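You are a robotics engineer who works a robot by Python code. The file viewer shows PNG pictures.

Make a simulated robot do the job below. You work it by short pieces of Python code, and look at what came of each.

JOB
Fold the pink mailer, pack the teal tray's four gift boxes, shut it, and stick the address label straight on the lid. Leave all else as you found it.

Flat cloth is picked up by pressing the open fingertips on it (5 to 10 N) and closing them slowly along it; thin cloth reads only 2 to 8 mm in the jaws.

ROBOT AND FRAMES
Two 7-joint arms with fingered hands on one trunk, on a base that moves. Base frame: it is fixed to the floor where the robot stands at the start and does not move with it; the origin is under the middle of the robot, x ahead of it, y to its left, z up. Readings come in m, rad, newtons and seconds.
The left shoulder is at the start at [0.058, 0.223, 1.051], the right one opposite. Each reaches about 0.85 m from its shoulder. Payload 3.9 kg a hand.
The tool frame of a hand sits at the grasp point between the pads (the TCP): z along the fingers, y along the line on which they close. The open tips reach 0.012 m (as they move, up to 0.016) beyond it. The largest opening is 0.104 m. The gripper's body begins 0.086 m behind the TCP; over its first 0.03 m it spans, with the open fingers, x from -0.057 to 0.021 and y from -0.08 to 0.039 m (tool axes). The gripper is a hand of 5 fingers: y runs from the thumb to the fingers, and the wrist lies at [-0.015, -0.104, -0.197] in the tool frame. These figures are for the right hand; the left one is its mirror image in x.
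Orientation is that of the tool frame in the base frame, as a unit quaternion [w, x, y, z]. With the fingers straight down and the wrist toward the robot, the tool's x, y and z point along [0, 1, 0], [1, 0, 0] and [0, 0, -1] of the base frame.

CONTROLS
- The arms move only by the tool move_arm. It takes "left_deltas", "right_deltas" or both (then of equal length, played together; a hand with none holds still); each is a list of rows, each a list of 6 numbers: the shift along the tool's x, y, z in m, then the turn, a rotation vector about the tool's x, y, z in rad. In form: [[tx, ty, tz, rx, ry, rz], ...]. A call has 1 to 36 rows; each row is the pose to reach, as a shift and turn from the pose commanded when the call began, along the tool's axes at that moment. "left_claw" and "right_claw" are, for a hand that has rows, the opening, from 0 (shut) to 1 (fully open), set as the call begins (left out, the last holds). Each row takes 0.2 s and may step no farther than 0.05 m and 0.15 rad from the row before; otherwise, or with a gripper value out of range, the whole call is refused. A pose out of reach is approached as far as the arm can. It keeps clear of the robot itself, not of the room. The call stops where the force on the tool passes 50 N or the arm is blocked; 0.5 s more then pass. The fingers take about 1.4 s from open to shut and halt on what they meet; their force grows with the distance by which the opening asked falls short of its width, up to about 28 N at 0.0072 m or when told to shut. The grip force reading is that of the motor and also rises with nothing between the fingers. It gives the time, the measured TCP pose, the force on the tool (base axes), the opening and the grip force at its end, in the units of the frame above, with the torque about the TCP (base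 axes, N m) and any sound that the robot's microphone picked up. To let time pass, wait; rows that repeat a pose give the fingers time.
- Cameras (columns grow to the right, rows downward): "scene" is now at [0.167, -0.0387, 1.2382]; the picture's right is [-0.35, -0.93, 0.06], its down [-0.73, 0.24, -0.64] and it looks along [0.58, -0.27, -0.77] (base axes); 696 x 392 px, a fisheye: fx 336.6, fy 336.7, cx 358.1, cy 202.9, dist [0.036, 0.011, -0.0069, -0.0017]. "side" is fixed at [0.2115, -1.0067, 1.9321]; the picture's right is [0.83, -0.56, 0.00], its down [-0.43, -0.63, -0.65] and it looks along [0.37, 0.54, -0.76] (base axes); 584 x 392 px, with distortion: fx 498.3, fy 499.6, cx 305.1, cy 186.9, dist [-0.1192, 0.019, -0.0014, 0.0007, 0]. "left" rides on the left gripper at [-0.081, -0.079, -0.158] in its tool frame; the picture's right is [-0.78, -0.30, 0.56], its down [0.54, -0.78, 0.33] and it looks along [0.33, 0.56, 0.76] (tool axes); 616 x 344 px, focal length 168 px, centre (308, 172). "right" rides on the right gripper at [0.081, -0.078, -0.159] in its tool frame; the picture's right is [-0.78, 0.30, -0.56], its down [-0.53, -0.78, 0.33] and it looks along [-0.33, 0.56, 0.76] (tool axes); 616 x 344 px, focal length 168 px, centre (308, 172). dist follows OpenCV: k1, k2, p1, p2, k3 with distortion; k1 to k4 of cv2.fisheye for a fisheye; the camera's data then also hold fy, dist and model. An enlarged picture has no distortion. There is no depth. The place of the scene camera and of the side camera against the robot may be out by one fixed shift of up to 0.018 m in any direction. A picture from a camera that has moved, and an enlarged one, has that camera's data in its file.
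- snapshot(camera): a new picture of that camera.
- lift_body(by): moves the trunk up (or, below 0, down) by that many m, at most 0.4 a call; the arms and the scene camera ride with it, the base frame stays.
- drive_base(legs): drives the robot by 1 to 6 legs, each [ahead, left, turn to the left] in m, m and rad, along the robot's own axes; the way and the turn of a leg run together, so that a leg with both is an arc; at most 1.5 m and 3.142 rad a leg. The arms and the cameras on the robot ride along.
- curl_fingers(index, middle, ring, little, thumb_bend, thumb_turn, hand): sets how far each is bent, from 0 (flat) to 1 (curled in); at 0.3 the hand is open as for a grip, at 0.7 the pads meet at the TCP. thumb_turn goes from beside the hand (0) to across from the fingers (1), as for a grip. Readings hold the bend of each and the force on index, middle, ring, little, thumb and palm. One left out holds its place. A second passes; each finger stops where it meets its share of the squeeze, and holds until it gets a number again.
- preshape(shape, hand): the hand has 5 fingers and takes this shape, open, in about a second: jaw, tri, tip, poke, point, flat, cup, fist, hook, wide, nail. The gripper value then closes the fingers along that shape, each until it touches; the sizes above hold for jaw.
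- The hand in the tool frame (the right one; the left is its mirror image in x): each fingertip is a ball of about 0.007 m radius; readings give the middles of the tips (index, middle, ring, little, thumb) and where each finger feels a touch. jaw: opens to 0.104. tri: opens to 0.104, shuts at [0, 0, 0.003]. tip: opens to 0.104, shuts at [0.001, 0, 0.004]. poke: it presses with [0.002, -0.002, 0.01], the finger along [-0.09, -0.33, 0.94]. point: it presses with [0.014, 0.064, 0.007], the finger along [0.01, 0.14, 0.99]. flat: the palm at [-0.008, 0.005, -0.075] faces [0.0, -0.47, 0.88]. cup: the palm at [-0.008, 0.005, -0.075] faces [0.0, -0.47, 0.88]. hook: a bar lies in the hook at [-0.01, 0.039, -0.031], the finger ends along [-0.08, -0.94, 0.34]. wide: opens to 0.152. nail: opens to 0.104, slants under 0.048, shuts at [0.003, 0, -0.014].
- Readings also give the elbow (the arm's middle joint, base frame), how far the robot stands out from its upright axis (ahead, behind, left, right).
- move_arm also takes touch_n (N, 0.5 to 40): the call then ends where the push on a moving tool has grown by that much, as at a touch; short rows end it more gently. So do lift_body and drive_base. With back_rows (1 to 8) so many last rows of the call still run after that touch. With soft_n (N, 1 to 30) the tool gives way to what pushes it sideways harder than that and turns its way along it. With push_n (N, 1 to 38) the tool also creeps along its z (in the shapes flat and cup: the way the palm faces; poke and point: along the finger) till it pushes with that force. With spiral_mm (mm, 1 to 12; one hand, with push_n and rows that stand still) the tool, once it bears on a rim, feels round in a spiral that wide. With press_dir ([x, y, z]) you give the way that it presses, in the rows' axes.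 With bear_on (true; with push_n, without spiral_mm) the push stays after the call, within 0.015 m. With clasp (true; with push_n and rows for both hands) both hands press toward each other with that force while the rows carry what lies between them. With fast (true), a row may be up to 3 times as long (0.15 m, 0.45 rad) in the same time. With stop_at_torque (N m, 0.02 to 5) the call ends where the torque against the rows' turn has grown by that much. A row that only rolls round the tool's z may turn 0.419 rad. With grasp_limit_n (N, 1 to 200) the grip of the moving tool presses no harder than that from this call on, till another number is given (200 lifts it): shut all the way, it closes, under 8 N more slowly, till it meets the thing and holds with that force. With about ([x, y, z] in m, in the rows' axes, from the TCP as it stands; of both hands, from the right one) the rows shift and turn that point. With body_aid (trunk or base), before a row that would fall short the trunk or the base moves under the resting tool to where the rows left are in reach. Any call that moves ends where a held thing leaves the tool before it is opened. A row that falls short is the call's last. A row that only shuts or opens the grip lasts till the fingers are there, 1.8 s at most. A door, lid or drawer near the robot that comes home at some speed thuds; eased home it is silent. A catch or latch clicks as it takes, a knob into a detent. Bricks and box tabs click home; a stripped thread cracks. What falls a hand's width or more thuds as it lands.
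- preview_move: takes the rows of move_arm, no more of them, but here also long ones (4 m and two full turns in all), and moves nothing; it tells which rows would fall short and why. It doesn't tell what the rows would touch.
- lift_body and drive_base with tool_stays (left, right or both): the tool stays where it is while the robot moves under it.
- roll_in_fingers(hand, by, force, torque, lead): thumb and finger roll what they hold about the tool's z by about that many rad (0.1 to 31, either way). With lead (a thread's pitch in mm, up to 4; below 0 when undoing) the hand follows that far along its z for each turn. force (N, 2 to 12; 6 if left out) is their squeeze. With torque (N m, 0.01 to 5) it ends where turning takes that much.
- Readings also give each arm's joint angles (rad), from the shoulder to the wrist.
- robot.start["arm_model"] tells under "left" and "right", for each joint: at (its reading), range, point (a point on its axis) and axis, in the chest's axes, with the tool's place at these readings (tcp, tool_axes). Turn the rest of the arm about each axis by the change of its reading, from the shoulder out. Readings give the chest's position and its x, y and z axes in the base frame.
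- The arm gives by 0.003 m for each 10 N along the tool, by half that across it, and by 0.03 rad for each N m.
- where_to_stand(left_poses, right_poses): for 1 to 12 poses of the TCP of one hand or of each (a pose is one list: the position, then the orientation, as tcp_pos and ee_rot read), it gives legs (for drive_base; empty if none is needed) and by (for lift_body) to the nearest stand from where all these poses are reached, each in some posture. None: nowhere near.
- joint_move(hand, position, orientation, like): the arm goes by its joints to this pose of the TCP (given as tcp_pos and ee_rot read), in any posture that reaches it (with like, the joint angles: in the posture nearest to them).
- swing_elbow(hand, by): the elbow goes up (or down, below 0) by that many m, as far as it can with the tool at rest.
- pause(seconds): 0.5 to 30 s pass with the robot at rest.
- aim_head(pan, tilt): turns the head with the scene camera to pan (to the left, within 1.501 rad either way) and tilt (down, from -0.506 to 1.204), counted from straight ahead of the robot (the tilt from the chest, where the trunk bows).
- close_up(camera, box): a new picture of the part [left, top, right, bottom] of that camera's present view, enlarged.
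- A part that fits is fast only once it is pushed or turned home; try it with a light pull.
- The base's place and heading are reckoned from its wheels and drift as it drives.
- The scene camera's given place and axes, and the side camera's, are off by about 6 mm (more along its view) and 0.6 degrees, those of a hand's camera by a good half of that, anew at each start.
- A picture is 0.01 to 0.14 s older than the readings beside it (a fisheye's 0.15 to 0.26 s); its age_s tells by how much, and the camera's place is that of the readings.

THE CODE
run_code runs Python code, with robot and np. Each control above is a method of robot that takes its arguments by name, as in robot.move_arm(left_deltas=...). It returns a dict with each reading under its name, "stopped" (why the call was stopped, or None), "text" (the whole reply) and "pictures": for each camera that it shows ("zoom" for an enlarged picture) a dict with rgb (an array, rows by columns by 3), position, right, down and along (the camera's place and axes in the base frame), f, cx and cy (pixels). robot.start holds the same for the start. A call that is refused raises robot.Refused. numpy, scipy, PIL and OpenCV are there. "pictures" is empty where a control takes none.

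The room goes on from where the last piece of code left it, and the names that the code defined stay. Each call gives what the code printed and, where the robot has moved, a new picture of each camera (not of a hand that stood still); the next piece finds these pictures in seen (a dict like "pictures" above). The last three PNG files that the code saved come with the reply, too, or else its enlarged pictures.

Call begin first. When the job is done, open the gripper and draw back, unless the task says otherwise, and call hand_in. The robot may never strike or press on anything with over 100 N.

Request:
begin()

```text
The code runs in /workdir/runs/start0.
clock: 0.0
left_tcp_pos: [0.6072, 0.0038, 0.9864]
left_ee_rot: [0.0, 0.707, 0.707, -0.001]
left_wrist_force: [0.2, 0.2, 0.0]
left_wrist_torque: [0.0, 0.01, -0.02]
left_gripper_width: 0.1034
left_gripper_force: 0.2
left_shape: jaw
left_bend: [0.3, 0.3, 0.3, 0.3, 0.3, 0.97]
left_finger forces: [0.1, 0.1, 0.0, 0.0, 0.0, 0.0]
left_fingertips: [[-0.0061, 0.0577, 0.0028], [0.0111, 0.059, 0.0043], [0.0278, 0.0601, 0.0004], [0.0433, 0.0572, -0.019], [0.0, -0.0587, 0.002]]
left_joint angles: [1.623, 0.129, -0.944, 1.408, 0.719, -1.812, 0.92]
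left_elbow: [0.3859, 0.2491, 1.0251]
right_tcp_pos: [0.3185, -0.3928, 0.9766]
right_ee_rot: [-0.002, 0.707, 0.707, 0.001]
right_wrist_force: [-0.6, -0.4, -0.7]
right_wrist_torque: [0.04, 0.04, 0.02]
right_gripper_width: 0.1034
right_gripper_force: 0.2
right_shape: jaw
right_bend: [0.3, 0.3, 0.3, 0.3, 0.3, 0.97]
right_finger forces: [0.0, 0.0, 0.0, 0.0, 0.1, 0.0]
right_fingertips: [[0.0062, 0.0581, 0.0036], [-0.011, 0.058, 0.004], [-0.0288, 0.0586, 0.0], [-0.0428, 0.057, -0.0193], [0.0003, -0.0598, 0.0018]]
right_joint angles: [0.894, 2.367, -0.607, 2.388, 1.948, -0.726, 0.354]
right_elbow: [-0.0797, -0.4619, 1.2323]
trunk travel left (down, up): [-0.175, 0.216]
robot x, y, heading: [0.0018, 0.0014, 0.003]
stands out: [0.683, 0.424, 0.323, 0.537]
chest position: [0.0193, -0.0017, 1.0575]
chest axes: [[0.9859, 0.0003, -0.1674], [0.0, 1.0, 0.0017], [0.1674, -0.0017, 0.9859]]
head pan, tilt: [-0.367, 0.721]
at 0 s; pictures: scene, right, left, side
```

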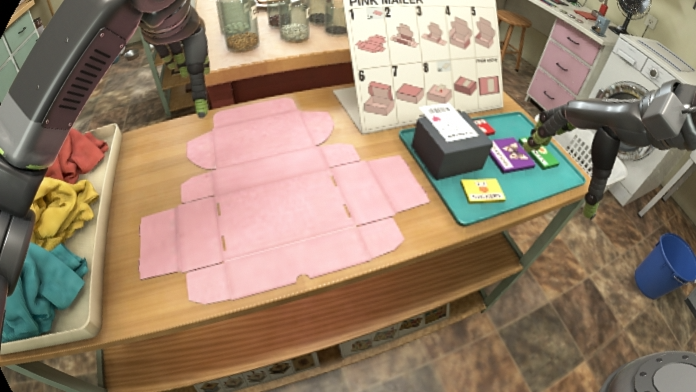

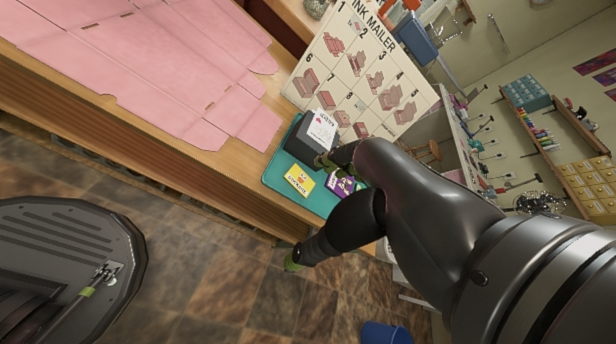

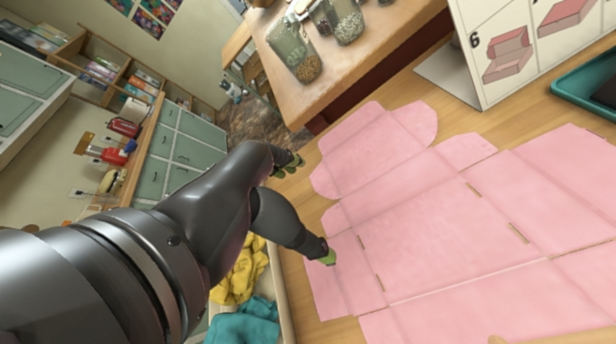

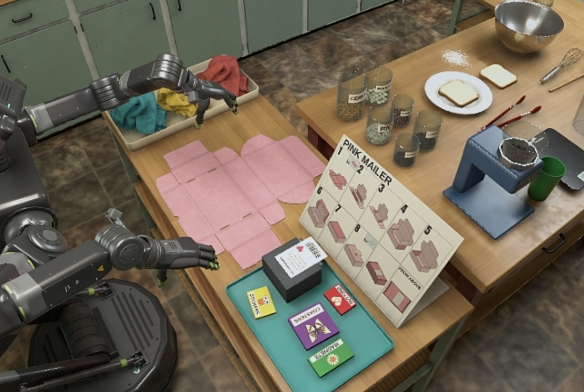

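```python
import numpy as np, cv2
from PIL import Image
print(robot.start.keys())
for k,v in robot.start['pictures'].items():
    print(k,{a:(b if a!='rgb' else b.shape) for a,b in v.items()})
r=robot.close_up(camera='scene',box=[335,0,515,135])
print(r['text'])
Image.fromarray(r['pictures']['zoom']['rgb']).save('a.png')
r=robot.close_up(camera='side',box=[290,125,475,335])
Image.fromarray(r['pictures']['zoom']['rgb']).save('b.png')
r=robot.close_up(camera='scene',box=[120,80,450,320])
Image.fromarray(r['pictures']['zoom']['rgb']).save('c.png')
print(robot.start['arm_model'])
```

```text
dict_keys(['stopped', 'text', 'clock', 'left_tcp_pos', 'left_ee_rot', 'left_wrist_force', 'left_wrist_torque', 'left_gripper_width', 'left_gripper_force', 'left_shape', 'left_bend', 'left_finger forces', 'left_fingertips', 'left_joint angles', 'left_elbow', 'right_tcp_pos', 'right_ee_rot', 'right_wrist_force', 'right_wrist_torque', 'right_gripper_width', 'right_gripper_force', 'right_shape', 'right_bend', 'right_finger forces', 'right_fingertips', 'right_joint angles', 'right_elbow', 'trunk travel left (down, up)', 'robot x, y, heading', 'stands out', 'chest position', 'chest axes', 'head pan, tilt', 'pictures', 'arm_model'])
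scene {'position': array([ 0.167 , -0.0387,  1.2382]), 'right': array([-0.3535, -0.9336,  0.0585]), 'down': array([-0.7331,  0.2377, -0.6372]), 'along': array([ 0.581 , -0.2682, -0.7685]), 'f': 336.6, 'cx': 358.1, 'cy': 202.9, 'fy': 336.7, 'dist': array([ 0.036 ,  0.011 , -0.0069, -0.0017]), 'model': 'fisheye', 'age_s': 0.224, 'rgb': (392, 696, 3)}
right {'position': array([ 0.2405, -0.3131,  1.1348]), 'right': array([ 0.2949, -0.7763,  0.5571]), 'down': array([-0.7783, -0.5334, -0.3313]), 'along': array([ 0.5543, -0.3359, -0.7615]), 'f': 167.8, 'cx': 308.0, 'cy': 172.0, 'age_s': 0.039, 'rgb': (344, 616, 3)}
left {'position': array([ 0.5295, -0.0768,  1.1473]), 'right': array([-0.2961, -0.7748, -0.5587]), 'down': array([-0.7775,  0.5352, -0.3301]), 'along': array([ 0.5548,  0.3367, -0.7609]), 'f': 167.8, 'cx': 308.0, 'cy': 172.0, 'age_s': 0.017, 'rgb': (344, 616, 3)}
side {'position': array([ 0.2115, -1.0067,  1.9321]), 'right': array([ 0.8258, -0.5639,  0.    ]), 'down': array([-0.4284, -0.6274, -0.6502]), 'along': array([ 0.3667,  0.537 , -0.7597]), 'f': 498.3, 'cx': 305.1, 'cy': 186.9, 'fy': 499.6, 'dist': array([-0.1192,  0.019 , -0.0014,  0.0007,  0.    ]), 'model': 'radial', 'age_s': 0.036, 'rgb': (392, 584, 3)}
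3.22 times; it has an f, cx and cy of its own
{'left': {'at': [1.62368, 0.1295, -0.9444, 1.40918, 0.71873, -1.81095, 0.91979], 'range': [[-1.15192, 2.96706], [-0.40143, 2.56563], [-2.56563, 2.56563], [0.03491, 2.51327], [-2.86234, 2.86234], [-2.00713, 2.00713], [-3.00197, 3.00197]], 'point': [[0.039, 0.1553, 0.0002], [0.039, 0.2248, 0.0001], [0.1363, 0.2375, 0.0053], [0.3649, 0.251, 0.0293], [0.4066, 0.1815, 0.0859], [0.4541, 0.0229, 0.2079], [0.4941, 0.0228, 0.1701]], 'axis': [[-0.0003, -1.0, 0.0017], [-0.0537, 0.0017, 0.9986], [-0.9902, -0.1289, -0.053], [0.1189, -0.5827, -0.804], [-0.2312, 0.7712, -0.5931], [-0.5463, -0.6073, -0.5768], [-0.727, 0.0019, 0.6867]], 'slides': [False, False, False, False, False, False, False], 'tcp': [0.5901, 0.0074, 0.0309], 'tool_axes': [[0.0003, 1.0, -0.0025], [0.9859, 0.0002, 0.1674], [0.1674, -0.0025, -0.9859]]}, 'right': {'at': [0.89274, 2.36736, -0.6079, 2.38796, 1.94761, -0.72693, 0.35465], 'range': [[-1.15192, 2.96706], [-0.40143, 2.56563], [-2.56563, 2.56563], [0.03491, 2.51327], [-2.86234, 2.86234], [-2.00713, 2.00713], [-3.00197, 3.00197]], 'point': [[0.0389, -0.1518, 0.0007], [0.0389, -0.2213, 0.0009], [-0.0159, -0.2899, 0.045], [-0.1272, -0.4582, 0.1558], [-0.0288, -0.4514, 0.1618], [0.1709, -0.4041, 0.1494], [0.2109, -0.4042, 0.1116]], 'axis': [[-0.0003, -1.0, 0.0017], [-0.6265, -0.0011, -0.7794], [-0.5574, -0.6983, 0.4491], [-0.0894, 0.5882, 0.8038], [0.9713, 0.2301, -0.0604], [0.2379, -0.9373, 0.2547], [0.7271, -0.002, -0.6866]], 'slides': [False, False, False, False, False, False, False], 'tcp': [0.3069, -0.3896, -0.0276], 'tool_axes': [[0.0005, 1.0, -0.0024], [0.9859, -0.0001, 0.1675], [0.1675, -0.0024, -0.9859]]}}
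at 0 s; pictures: a.png, b.png, c.png
```

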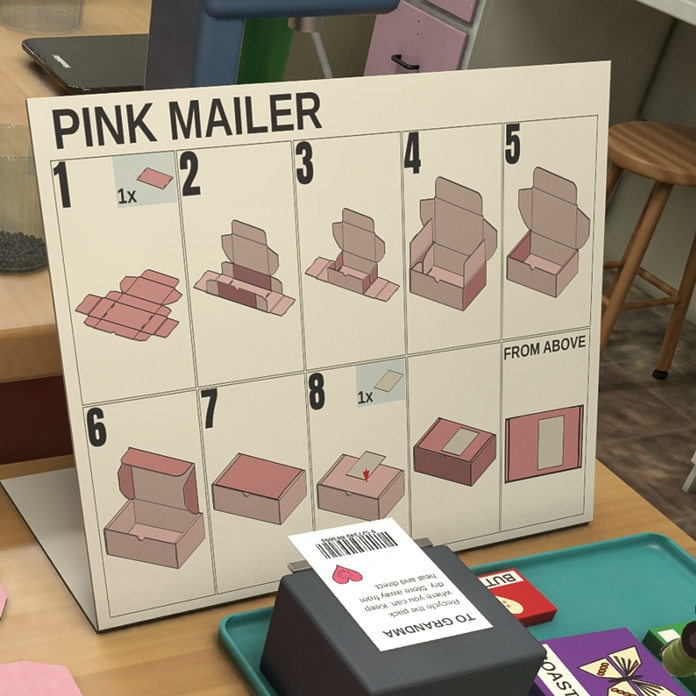

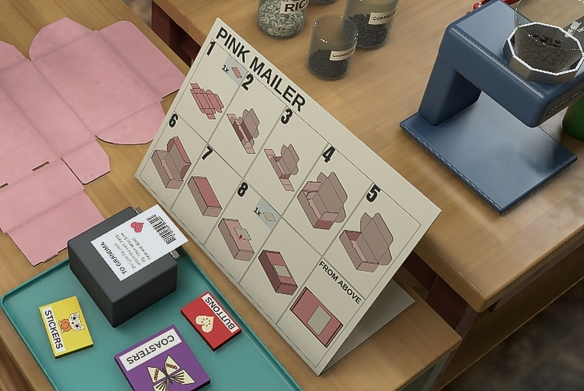

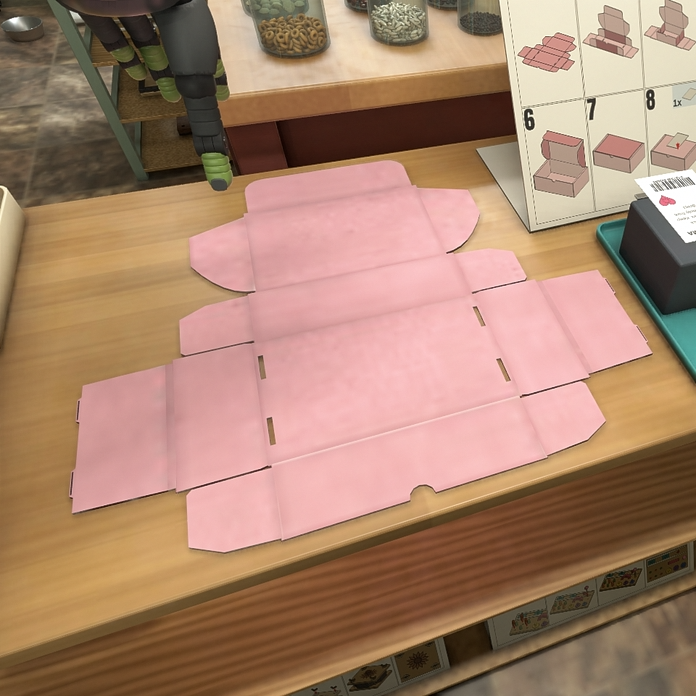

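```python
ims=[]
for i,b in enumerate([[350,40,440,100],[420,25,510,90],[355,70,430,125],[425,55,505,115]]):
    r=robot.close_up(camera='scene',box=b)
    print(r['text'], r['pictures']['zoom']['rgb'].shape)
    ims.append(r['pictures']['zoom']['rgb'])
Image.fromarray(ims[0]).save('a.png');Image.fromarray(ims[1]).save('b.png');Image.fromarray(ims[3]).save('c.png')
```

```text
7.07 times; it has an f, cx and cy of its own (696, 696, 3)
6.16 times; it has an f, cx and cy of its own (696, 696, 3)
7.71 times; it has an f, cx and cy of its own (696, 696, 3)
7.20 times; it has an f, cx and cy of its own (696, 696, 3)
at 0 s; pictures: a.png, b.png, c.png
```

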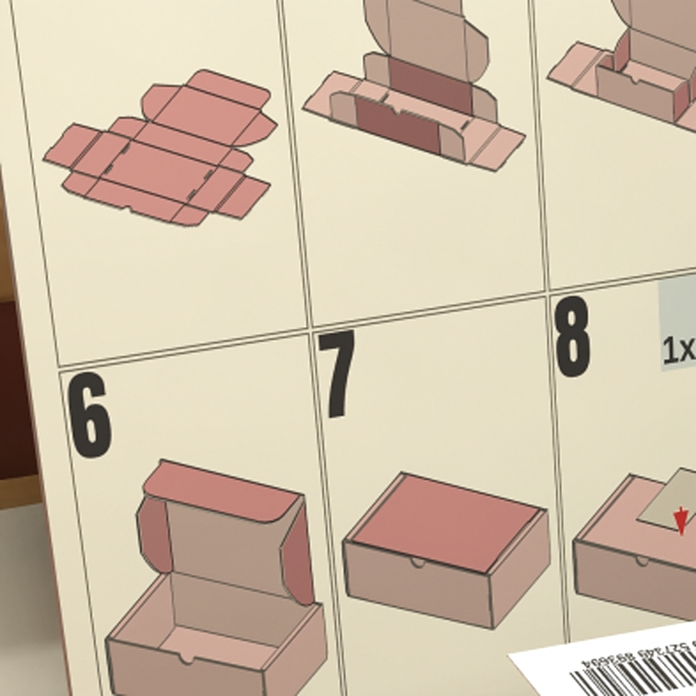

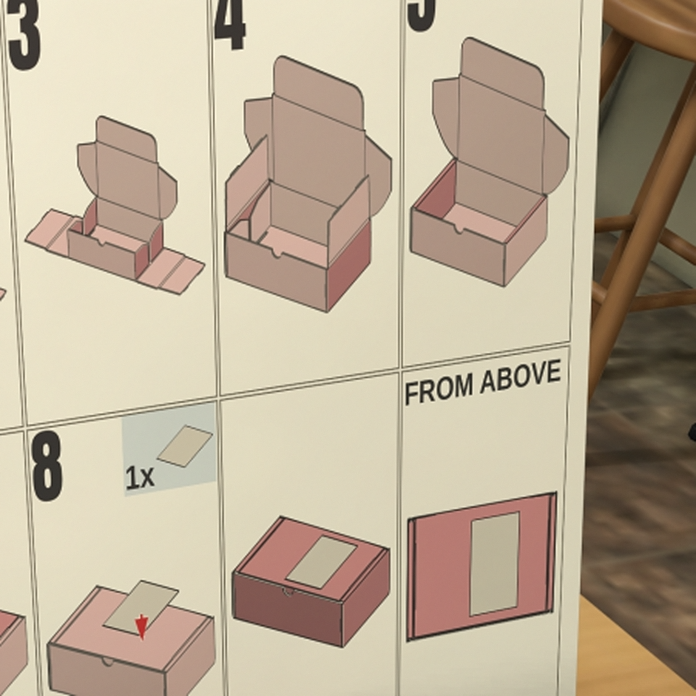

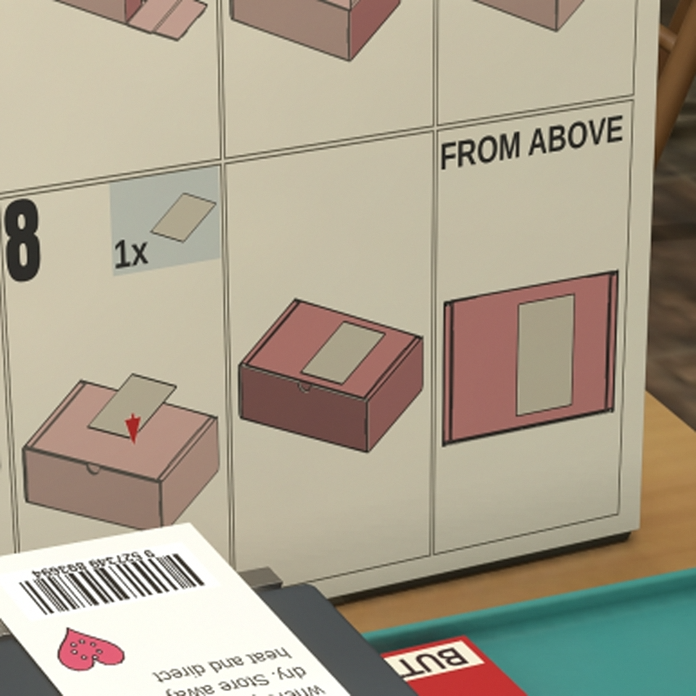

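```python
from scipy.spatial.transform import Rotation as Rot
np.set_printoptions(precision=4,suppress=True,linewidth=160)
def camR(c): return np.array([c['right'],c['down'],c['along']],float)
def proj(c,P):
    P=np.atleast_2d(np.array(P,float)); X=(P-c['position'])@camR(c).T
    f=c['f']; fy=c.get('fy',f); m=c.get('model')
    if m=='fisheye':
        r=np.hypot(X[:,0],X[:,1])+1e-12; th=np.arctan2(r,X[:,2]); k=c['dist']
        td=th*(1+k[0]*th**2+k[1]*th**4+k[2]*th**6+k[3]*th**8)
        x=X[:,0]/r*td; y=X[:,1]/r*td
    else:
        z=np.where(X[:,2]>1e-3,X[:,2],np.nan)
        x=X[:,0]/z; y=X[:,1]/z
        if m=='radial':
            k1,k2,p1,p2,k3=c['dist']; r2=x*x+y*y; g=1+k1*r2+k2*r2**2+k3*r2**3
            x,y=x*g+2*p1*x*y+p2*(r2+2*x*x), y*g+p1*(r2+2*y*y)+2*p2*x*y
    return np.stack([f*x+c['cx'],fy*y+c['cy']],1)
def ray(c,uv):
    f=c['f']; fy=c.get('fy',f); m=c.get('model')
    K=np.array([[f,0,c['cx']],[0,fy,c['cy']],[0,0,1.]]); p=np.array([[uv]],float)
    if m=='fisheye': xy=cv2.fisheye.undistortPoints(p,K,np.array(c['dist'],float))[0,0]
    elif m=='radial': xy=cv2.undistortPoints(p,K,np.array(c['dist'],float))[0,0]
    else: xy=[(uv[0]-c['cx'])/f,(uv[1]-c['cy'])/fy]
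    d=np.array([xy[0],xy[1],1])@camR(c); return np.array(c['position']),d/np.linalg.norm(d)
def onz(c,uv,z):
    o,d=ray(c,uv); return o+d*(z-o[2])/d[2]
def tri(*pairs):
    A=np.zeros((3,3));b=np.zeros(3);rs=[ray(c,uv) for c,uv in pairs]
    for o,d in rs:
        M=np.eye(3)-np.outer(d,d);A+=M;b+=M@o
    p=np.linalg.solve(A,b)
    return p,[round(float(np.linalg.norm(np.cross(p-o,d))),4) for o,d in rs]
S0=robot.start['pictures']
z=robot.close_up(camera='scene',box=[120,80,450,320])['pictures']['zoom']
z2=robot.close_up(camera='side',box=[140,120,340,280])['pictures']['zoom']
Image.fromarray(z2['rgb']).save('a.png')
Image.fromarray(S0['left']['rgb']).resize((1232,688),Image.BICUBIC).save('b.png')
Image.fromarray(S0['right']['rgb']).resize((1232,688),Image.BICUBIC).save('c.png')
print({a:b for a,b in z2.items() if a!='rgb'})
```

```text
{'position': array([ 0.2115, -1.0067,  1.9321]), 'right': array([ 0.8258, -0.5639,  0.    ]), 'down': array([-0.4284, -0.6274, -0.6502]), 'along': array([ 0.3667,  0.537 , -0.7597]), 'f': 1201.4, 'cx': 452.3, 'cy': 163.0, 'age_s': 0.036}
at 0 s; pictures: a.png, b.png, c.png
```

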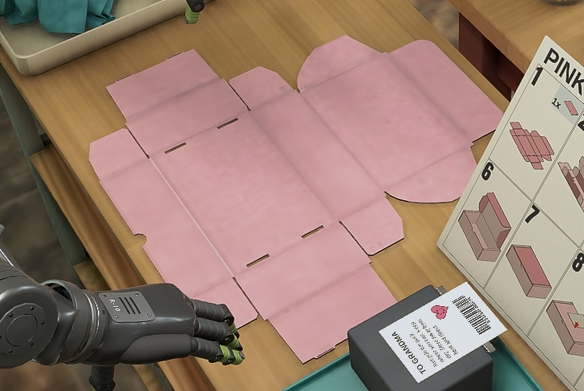

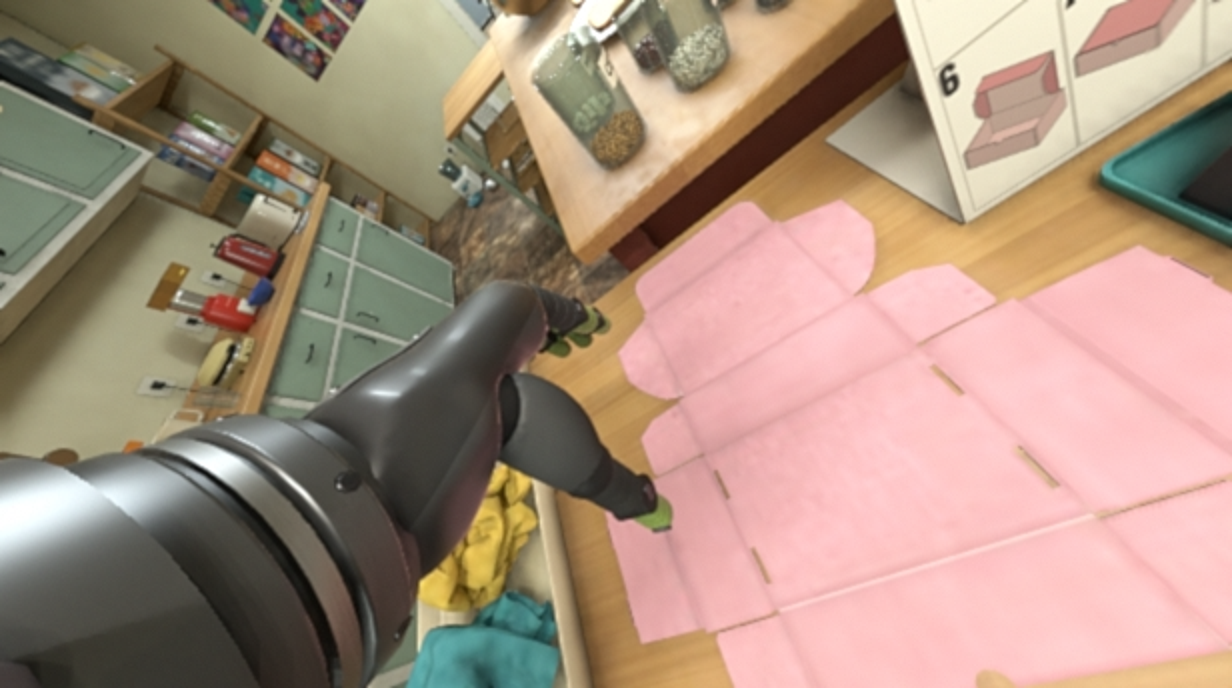

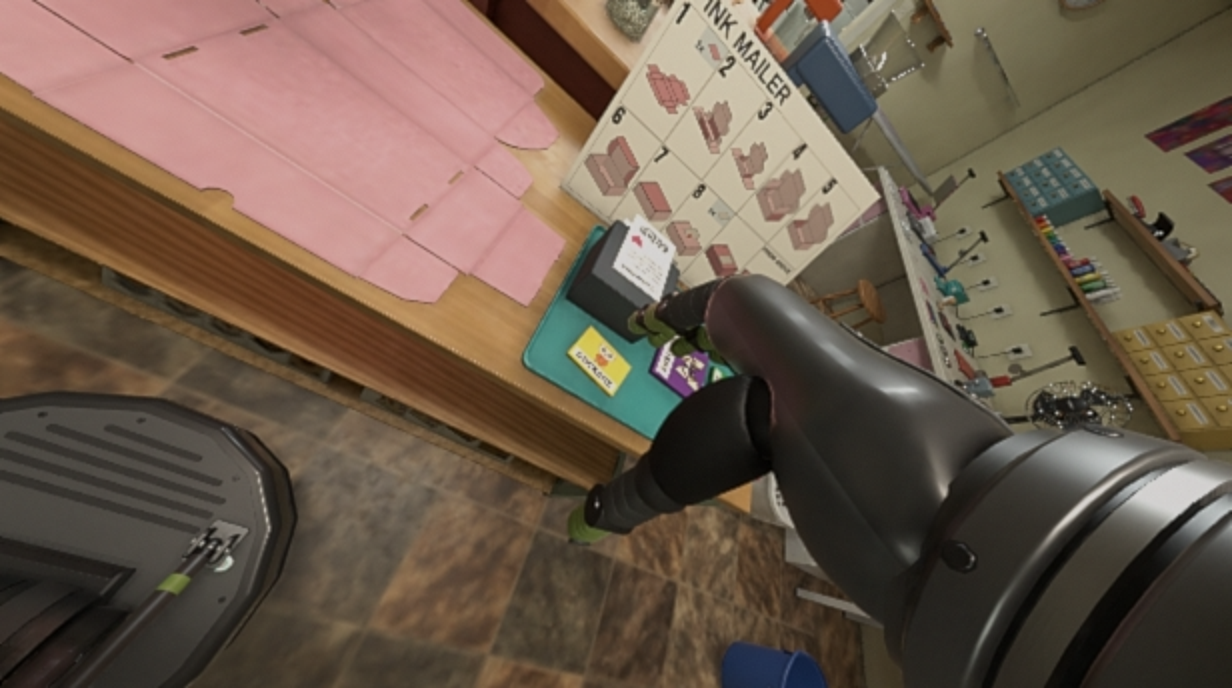

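```python
h=lambda p:((p[0]-0.5)/2,(p[1]-0.5)/2)
obs={'LF':[(262,367),(227,123),h((722,484)),h((253,31))],'LN':[(271,431),(175,148),h((762,565)),h((180,53))],
'RF':[(479,316),(313,232),h((947,379)),h((456,178))],'RN':[(504,369),(258,261),h((1038,466)),h((419,212))]}
cams=[z,z2,S0['left'],S0['right']]
for k,o in obs.items():
    print(k,tri(*zip(cams,o)))
    print('   hands',tri(*list(zip(cams,o))[2:]))
    print('   ',[onz(c,u,0.85) for c,u in zip(cams,o)])
```

```text
LF (array([0.5749, 0.0378, 0.771 ]), [0.0087, 0.0075, 0.005, 0.0038])
   hands (array([0.5778, 0.0366, 0.7655]), [0.0015, 0.0015])
    [array([0.5134, 0.0303, 0.85  ]), array([ 0.543 , -0.0337,  0.85  ]), array([0.5679, 0.0106, 0.85  ]), array([ 0.5001, -0.0424,  0.85  ])]
LN (array([0.5002, 0.0377, 0.7691]), [0.0088, 0.0079, 0.0059, 0.0028])
   hands (array([0.5019, 0.0349, 0.7661]), [0.0019, 0.0019])
    [array([0.4494, 0.03  , 0.85  ]), array([ 0.4727, -0.0349,  0.85  ]), array([0.5089, 0.0091, 0.85  ]), array([ 0.4417, -0.0429,  0.85  ])]
RF (array([ 0.5785, -0.1807,  0.7703]), [0.007, 0.0077, 0.0023, 0.0055])
   hands (array([ 0.5825, -0.1836,  0.7642]), [0.0012, 0.0012])
    [array([ 0.5142, -0.1534,  0.85  ]), array([ 0.5459, -0.2378,  0.85  ]), array([ 0.57  , -0.1589,  0.85  ]), array([ 0.5041, -0.2142,  0.85  ])]
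RN (array([ 0.5032, -0.1818,  0.7695]), [0.0067, 0.0081, 0.0028, 0.0047])
   hands (array([ 0.506 , -0.1845,  0.7642]), [0.0006, 0.0006])
    [array([ 0.4509, -0.1544,  0.85  ]), array([ 0.4754, -0.2384,  0.85  ]), array([ 0.511, -0.16 ,  0.85 ]), array([ 0.4449, -0.2146,  0.85  ])]
at 0 s; pictures: none, as the robot has not moved
```

```python
def topview(c,zz,xr,yr,res=0.001,grid=0.05,lab=True):
    xs=np.arange(xr[1],xr[0],-res); ys=np.arange(yr[1],yr[0],-res)
    X,Y=np.meshgrid(xs,ys,indexing='ij')
    uv=proj(c,np.stack([X.ravel(),Y.ravel(),np.full(X.size,zz)],1)).reshape(len(xs),len(ys),2).astype(np.float32)
    uv=np.nan_to_num(uv,nan=-10)
    im=cv2.remap(c['rgb'],uv[...,0],uv[...,1],cv2.INTER_CUBIC)
    if grid:
        ov=im.copy()
        for x in np.arange(np.ceil(xr[0]/grid)*grid,xr[1],grid):
            r=int(round((xr[1]-x)/res)); cv2.line(ov,(0,r),(im.shape[1],r),(0,0,255),1)
        for y in np.arange(np.ceil(yr[0]/grid)*grid,yr[1],grid):
            r=int(round((yr[1]-y)/res)); cv2.line(ov,(r,0),(r,im.shape[0]),(0,0,255),1)
        im=cv2.addWeighted(im,0.72,ov,0.28,0)
        for x in np.arange(np.ceil(xr[0]/grid)*grid,xr[1],grid):
            r=int(round((xr[1]-x)/res)); cv2.putText(im,'%.2f'%x,(2,r-2),0,0.4,(255,255,255),1)
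        for y in np.arange(np.ceil(yr[0]/grid)*grid,yr[1],grid):
            r=int(round((yr[1]-y)/res)); cv2.putText(im,'%.2f'%y,(r+2,12),0,0.4,(255,255,255),1)
    return im
def save(im,n): Image.fromarray(im).save(n)
save(topview(z,0.768,(0.33,0.93),(-0.42,0.28),0.0006),'a.png')
save(topview(S0['side'],0.768,(0.3,1.0),(-0.8,0.5),0.001),'b.png')
save(topview(S0['left'],0.766,(0.33,0.93),(-0.42,0.28),0.0006),'c.png')
```

```text
at 0 s; pictures: a.png, b.png, c.png
```

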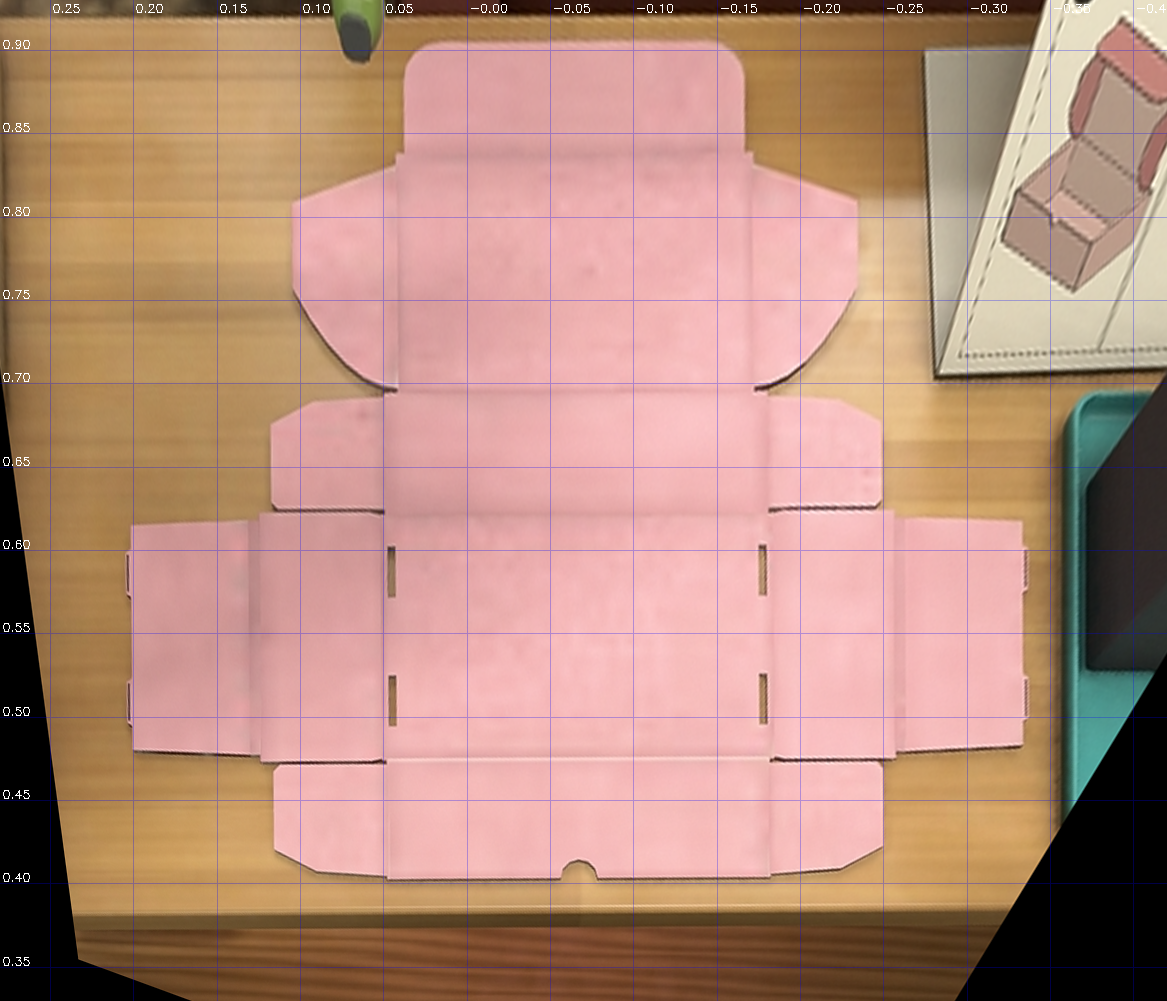

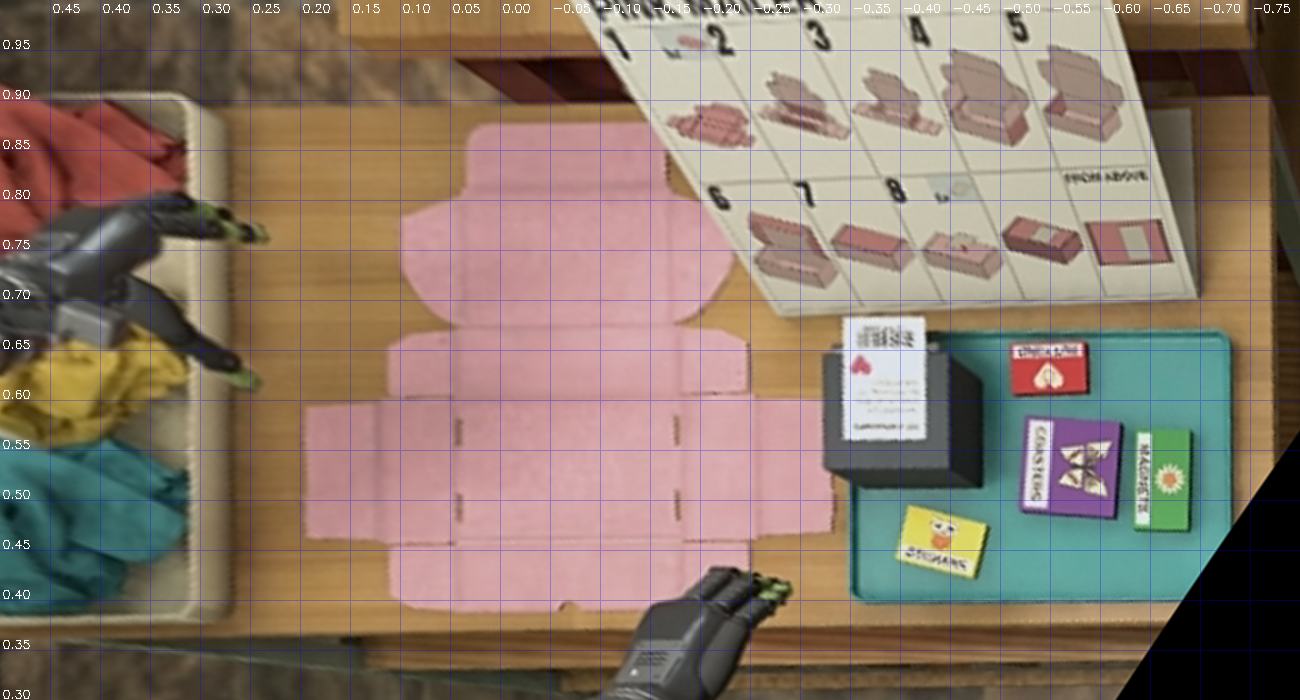

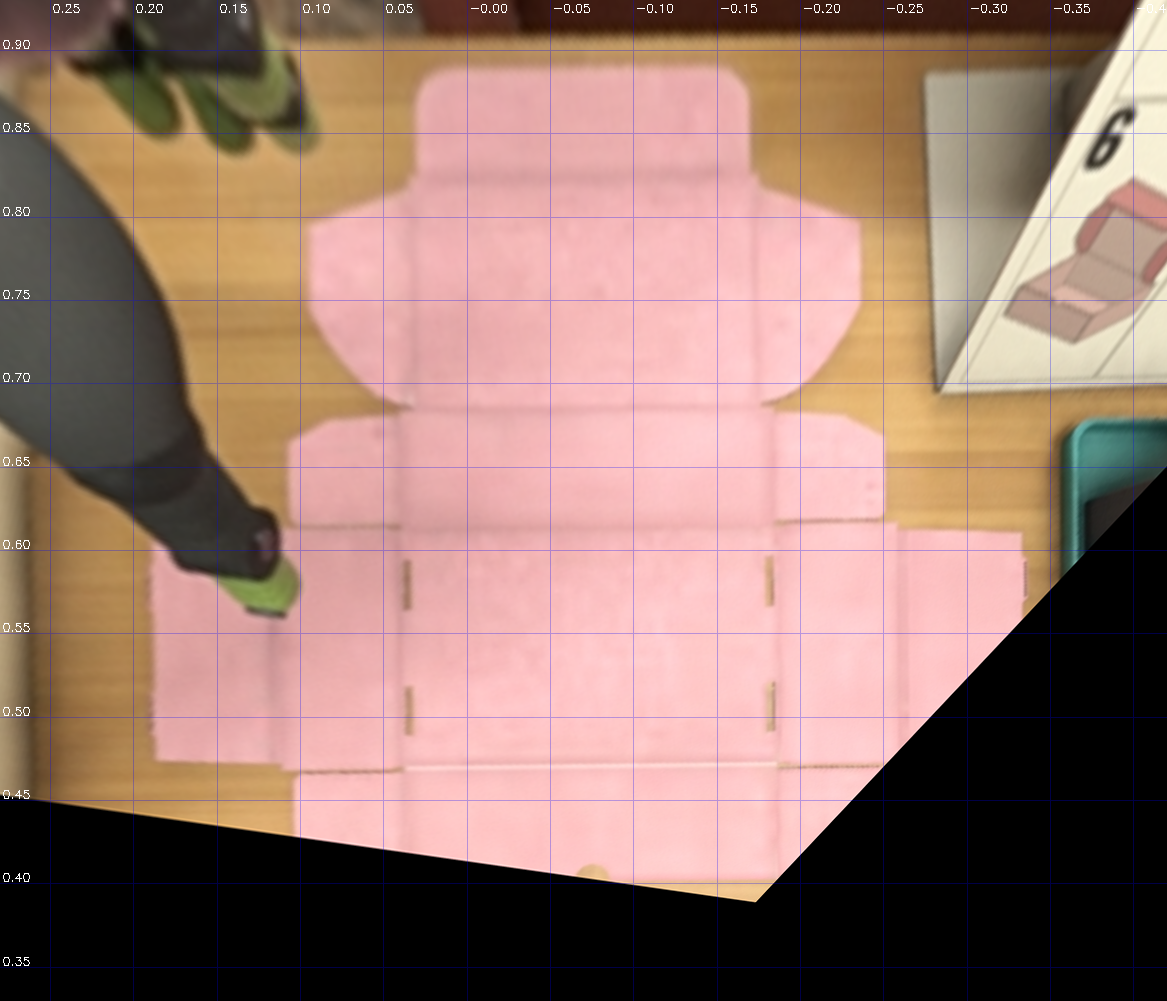

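```python
def zoom(cam,box,n=None):
    r=robot.close_up(camera=cam,box=[int(b) for b in box]); c=r['pictures']['zoom']
    if n: save(c['rgb'],n)
    return c
za=zoom('scene',[130,210,240,320],'a.png')
zb=zoom('scene',[340,150,450,260],'b.png')
zc=zoom('side',[235,225,375,385],'c.png')
```

```text
at 0 s; pictures: a.png, b.png, c.png
```

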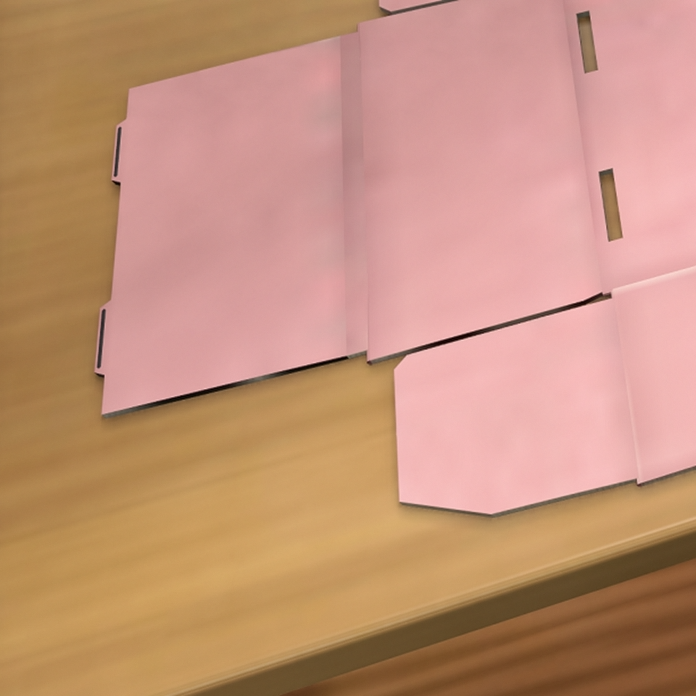

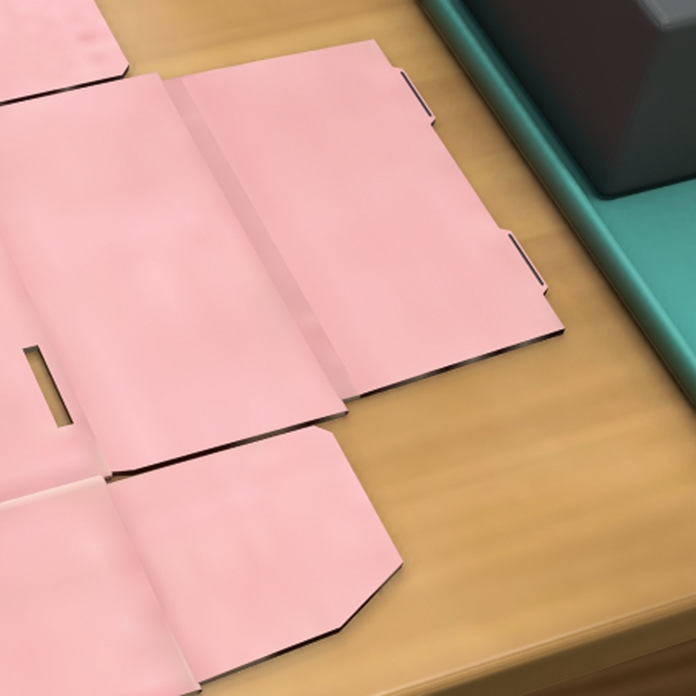

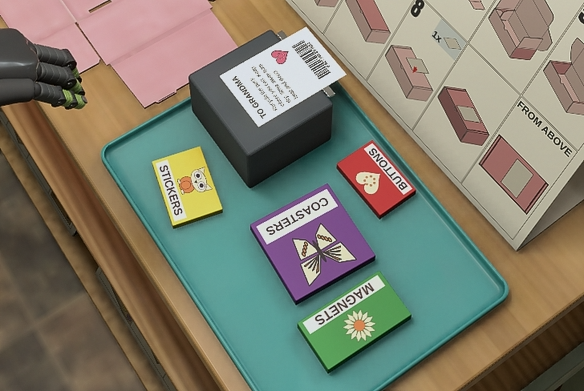

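```python
from scipy.spatial.transform import Slerp
ST=dict(robot.start); PICS=dict(robot.start['pictures'])
def upd(r):
    for k,v in r.items():
        if k!='pictures': ST[k]=v
    PICS.update(r.get('pictures',{}) or {})
    return r
def q2R(q): return Rot.from_quat([q[1],q[2],q[3],q[0]]).as_matrix()
def R2q(R):
    q=Rot.from_matrix(R).as_quat(); return [float(q[3]),float(q[0]),float(q[1]),float(q[2])]
def pose(hd): return np.array(ST[hd+'_tcp_pos'],float), q2R(ST[hd+'_ee_rot'])
RD=np.array([[0,1,0],[1,0,0],[0,0,-1.]])
def Rx(a): return Rot.from_euler('x',a,degrees=True).as_matrix()
def Ry(a): return Rot.from_euler('y',a,degrees=True).as_matrix()
def Rz(a): return Rot.from_euler('z',a,degrees=True).as_matrix()
def ori(yaw=0,pitch=0,roll=0):
    # yaw: heading of the hand (left +); pitch: fingers swing forward (+); roll about heading axis (+: fingers swing to the left)
    return Rz(yaw)@Rx(roll)@Ry(-pitch)@RD
def tips(hd):
    p,R=pose(hd); return p+np.array(ST[hd+'_fingertips'])@R.T
def brief(hd):
    p,R=pose(hd)
    print(hd,'p',p,'y',R[:,1].round(2),'z',R[:,2].round(2),'F',ST[hd+'_wrist_force'],'w',ST[hd+'_gripper_width'],'ff',ST[hd+'_finger forces'])
def densify(cur,wps,step,astep):
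    # cur, wps: dict hand -> pose / list of poses (same length)
    out={hd:[] for hd in wps}; n=len(next(iter(wps.values()))); prev=dict(cur)
    for i in range(n):
        m=1
        for hd in wps:
            p0,R0=prev[hd];p1,R1=wps[hd][i]
            m=max(m,int(np.ceil(np.linalg.norm(np.array(p1)-p0)/step-1e-6)),int(np.ceil(Rot.from_matrix(R0.T@R1).magnitude()/astep-1e-6)))
        for hd in wps:
            p0,R0=prev[hd];p1,R1=wps[hd][i];p1=np.array(p1,float);rv=Rot.from_matrix(R0.T@R1).as_rotvec()
            for j in range(1,m+1): out[hd].append((p0+(p1-p0)*j/m,R0@Rot.from_rotvec(rv*j/m).as_matrix()))
            prev[hd]=(p1,R1)
    return out
def rows_of(base,ps):
    p0,R0=base
    return [[float(v) for v in np.r_[R0.T@(p-p0),Rot.from_matrix(R0.T@R).as_rotvec()]] for p,R in ps]
def norm_wps(L,R):
    w={}
    for hd,x in (('left',L),('right',R)):
        if x is None: continue
        if isinstance(x,tuple): x=[x]
        w[hd]=[(np.array(p,float),pose(hd)[1] if r is None else r) for p,r in x]
    return w
def go(L=None,R=None,step=0.03,astep=0.12,lc=None,rc=None,q=False,**kw):
    w=norm_wps(L,R); cur={hd:pose(hd) for hd in w}; d=densify(cur,w,step,astep); n=len(next(iter(d.values())))
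    base=dict(cur); r=None
    for i in range(0,n,36):
        a=dict(kw)
        for hd in d:
            a[hd+'_deltas']=rows_of(base[hd],d[hd][i:i+36]); base[hd]=d[hd][min(n,i+36)-1]
        if i==0:
            if lc is not None: a['left_claw']=lc
            if rc is not None: a['right_claw']=rc
        r=upd(robot.move_arm(**a))
        if r['stopped']: print('STOPPED:',r['stopped']); break
        if any(np.linalg.norm(pose(hd)[0]-base[hd][0])>0.012 for hd in d) and not kw.get('push_n'): print('SHORT',r['text'][:300]); break
    if not q:
        for hd in w: brief(hd)
    return r
def prev(L=None,R=None,step=0.04,astep=0.14):
    w=norm_wps(L,R); cur={hd:pose(hd) for hd in w}
    r=robot.preview_move(**{hd+'_deltas':rows_of(cur[hd],w[hd]) for hd in w}); print(r['text']); return r
def shape(hd,s): return upd(robot.preshape(shape=s,hand=hd))
def snap(cam):
    r=robot.snapshot(camera=cam); PICS.update(r['pictures']); return r['pictures'][cam]
def zoomat(cam,P,half=0.08,n=None):
    c=snap(cam); uv=proj(c,P)[0]; dist=np.linalg.norm(np.array(P)-c['position']); s=max(c['f']*half/dist,20)
    H,W=c['rgb'].shape[:2]; sx=s*(1 if cam=='scene' else W/H)
    b=[max(0,uv[0]-sx),max(0,uv[1]-s),min(W,uv[0]+sx),min(H,uv[1]+s)]
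    return zoom(cam,b,n)
print(robot.start['text'][:100])
r=upd(robot.aim_head(pan=-0.05,tilt=0.72))
r=shape('left','nail'); print(r['text'])
zoomat('side',pose('left')[0]+[-0.03,0,0.05],0.12,'a.png')
zoomat('left',pose('left')[0],0.08,'b.png')
```

```text
clock: 0.0
left_tcp_pos: [0.6072, 0.0038, 0.9864]
left_ee_rot: [0.0, 0.707, 0.707, -0.001]
left_wris
clock: 2.1
left_tcp_pos: [0.6074, 0.0041, 0.9863]
left_ee_rot: [-0.001, 0.707, 0.707, 0.0]
left_wrist_force: [-0.2, 0.0, 0.0]
left_wrist_torque: [0.0, -0.01, 0.01]
left_gripper_width: 0.1031
left_gripper_force: 0.1
left_shape: nail
left_bend: [0.31, 0.92, 0.93, 0.93, 0.3, 0.97]
left_finger forces: [0.0, 0.0, 0.0, 0.0, 0.0, 0.0]
left_fingertips: [[-0.0013, 0.0576, 0.0027], [0.0098, -0.0047, -0.0461], [0.0247, -0.0068, -0.0516], [0.0372, -0.008, -0.0569], [0.0, -0.0587, 0.002]]
left_joint angles: [1.623, 0.129, -0.944, 1.407, 0.719, -1.812, 0.918]
left_elbow: [0.3859, 0.2491, 1.0251]
right_tcp_pos: [0.3187, -0.3925, 0.9763]
right_ee_rot: [-0.002, 0.707, 0.707, 0.0]
right_wrist_force: [1.2, -0.3, -0.5]
right_wrist_torque: [0.0, 0.04, 0.0]
right_gripper_width: 0.1034
right_gripper_force: 0.1
right_shape: jaw
right_bend: [0.3, 0.3, 0.3, 0.3, 0.3, 0.97]
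right_finger forces: [0.0, 0.0, 0.1, 0.1, 0.0, 0.1]
right_fingertips: [[0.0062, 0.0581, 0.0036], [-0.011, 0.058, 0.004], [-0.0288, 0.0586, 0.0], [-0.0428, 0.057, -0.0193], [0.0003, -0.0598, 0.0018]]
right_joint angles: [0.89, 2.367, -0.607, 2.388, 1.948, -0.726, 0.356]
right_elbow: [-0.0802, -0.4595, 1.2316]
trunk travel left (down, up): [-0.175, 0.216]
robot x, y, heading: [0.0018, 0.0014, 0.003]
stands out: [0.674, 0.424, 0.323, 0.537]
chest position: [0.0192, -0.0017, 1.0575]
chest axes: [[0.9859, 0.0003, -0.1674], [0.0, 1.0, 0.0017], [0.1674, -0.0016, 0.9859]]
head pan, tilt: [-0.051, 0.721]
at 2 s; pictures: scene, side, a.png, b.png
```

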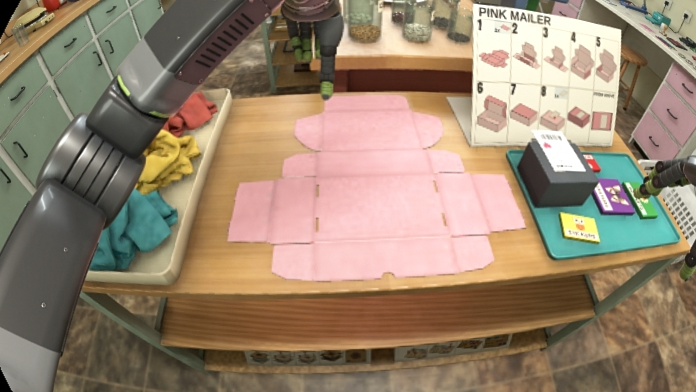

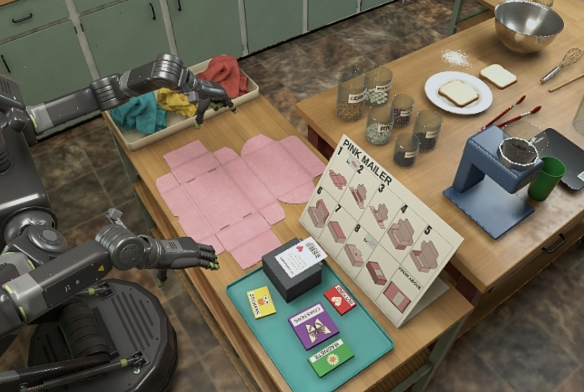

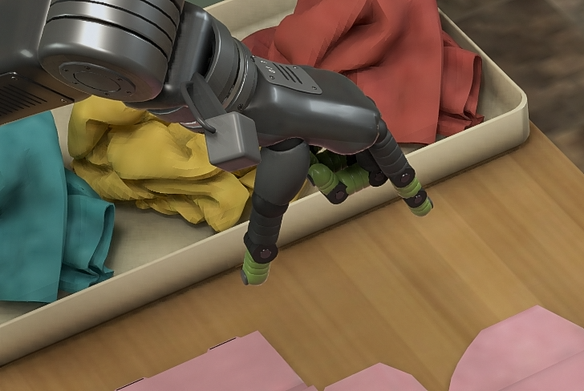

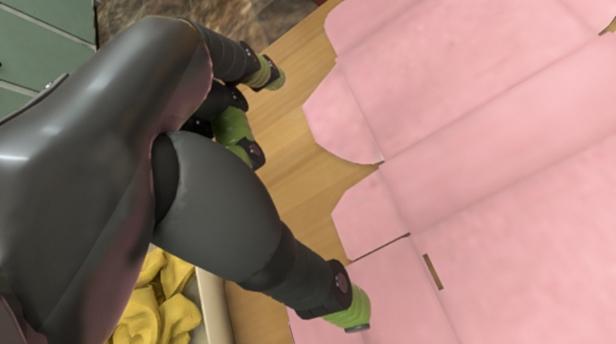

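```python
prev(L=([0.50,0.05,0.95],ori(-70)))
go(L=([0.50,0.05,0.95],ori(-70)))
ims=[]
for c in [0.45,0.3,0.12,0.0]:
    go(L=[pose('left')]*2,lc=c,q=True)
    print(c,ST['left_gripper_width'],ST['left_fingertips'][0],ST['left_fingertips'][4],ST['left_bend'])
    ims.append(zoomat('scene',pose('left')[0]+[0,0,0.03],0.06)['rgb'])
save(np.vstack([np.hstack(ims[:2]),np.hstack(ims[2:])]),'a.png')
```

```text
every row is in reach
left fingertips at the last pose, as now bent (base frame): [[0.518, -0.004, 0.949], [0.506, 0.058, 0.998], [0.52, 0.066, 1.004], [0.53, 0.072, 1.009], [0.479, 0.106, 0.95]]
left p [0.5    0.0493 0.9511] y [ 0.34 -0.94 -0.  ] z [-0. -0. -1.] F [0.3, 0.3, 0.6] w 0.1038 ff [0.0, 0.0, 0.0, 0.0, 0.0, 0.0]
0.45 0.0463 [-0.0013, 0.0296, -0.014] [-0.0007, -0.0308, -0.0139] [0.61, 0.93, 0.95, 0.96, 0.39, 1.0]
0.3 0.0312 [-0.002, 0.0222, -0.0143] [-0.0015, -0.0224, -0.0147] [0.7, 0.93, 0.95, 0.96, 0.5, 1.0]
0.12 0.0122 [-0.0026, 0.013, -0.0142] [-0.0031, -0.014, -0.0148] [0.74, 0.93, 0.95, 0.96, 0.5, 1.0]
0.0 0.0 [-0.0033, 0.0027, -0.0134] [-0.0031, -0.0069, -0.0151] [0.77, 0.95, 0.97, 0.98, 0.51, 1.0]
at 12 s; pictures: scene, left, side, a.png
```

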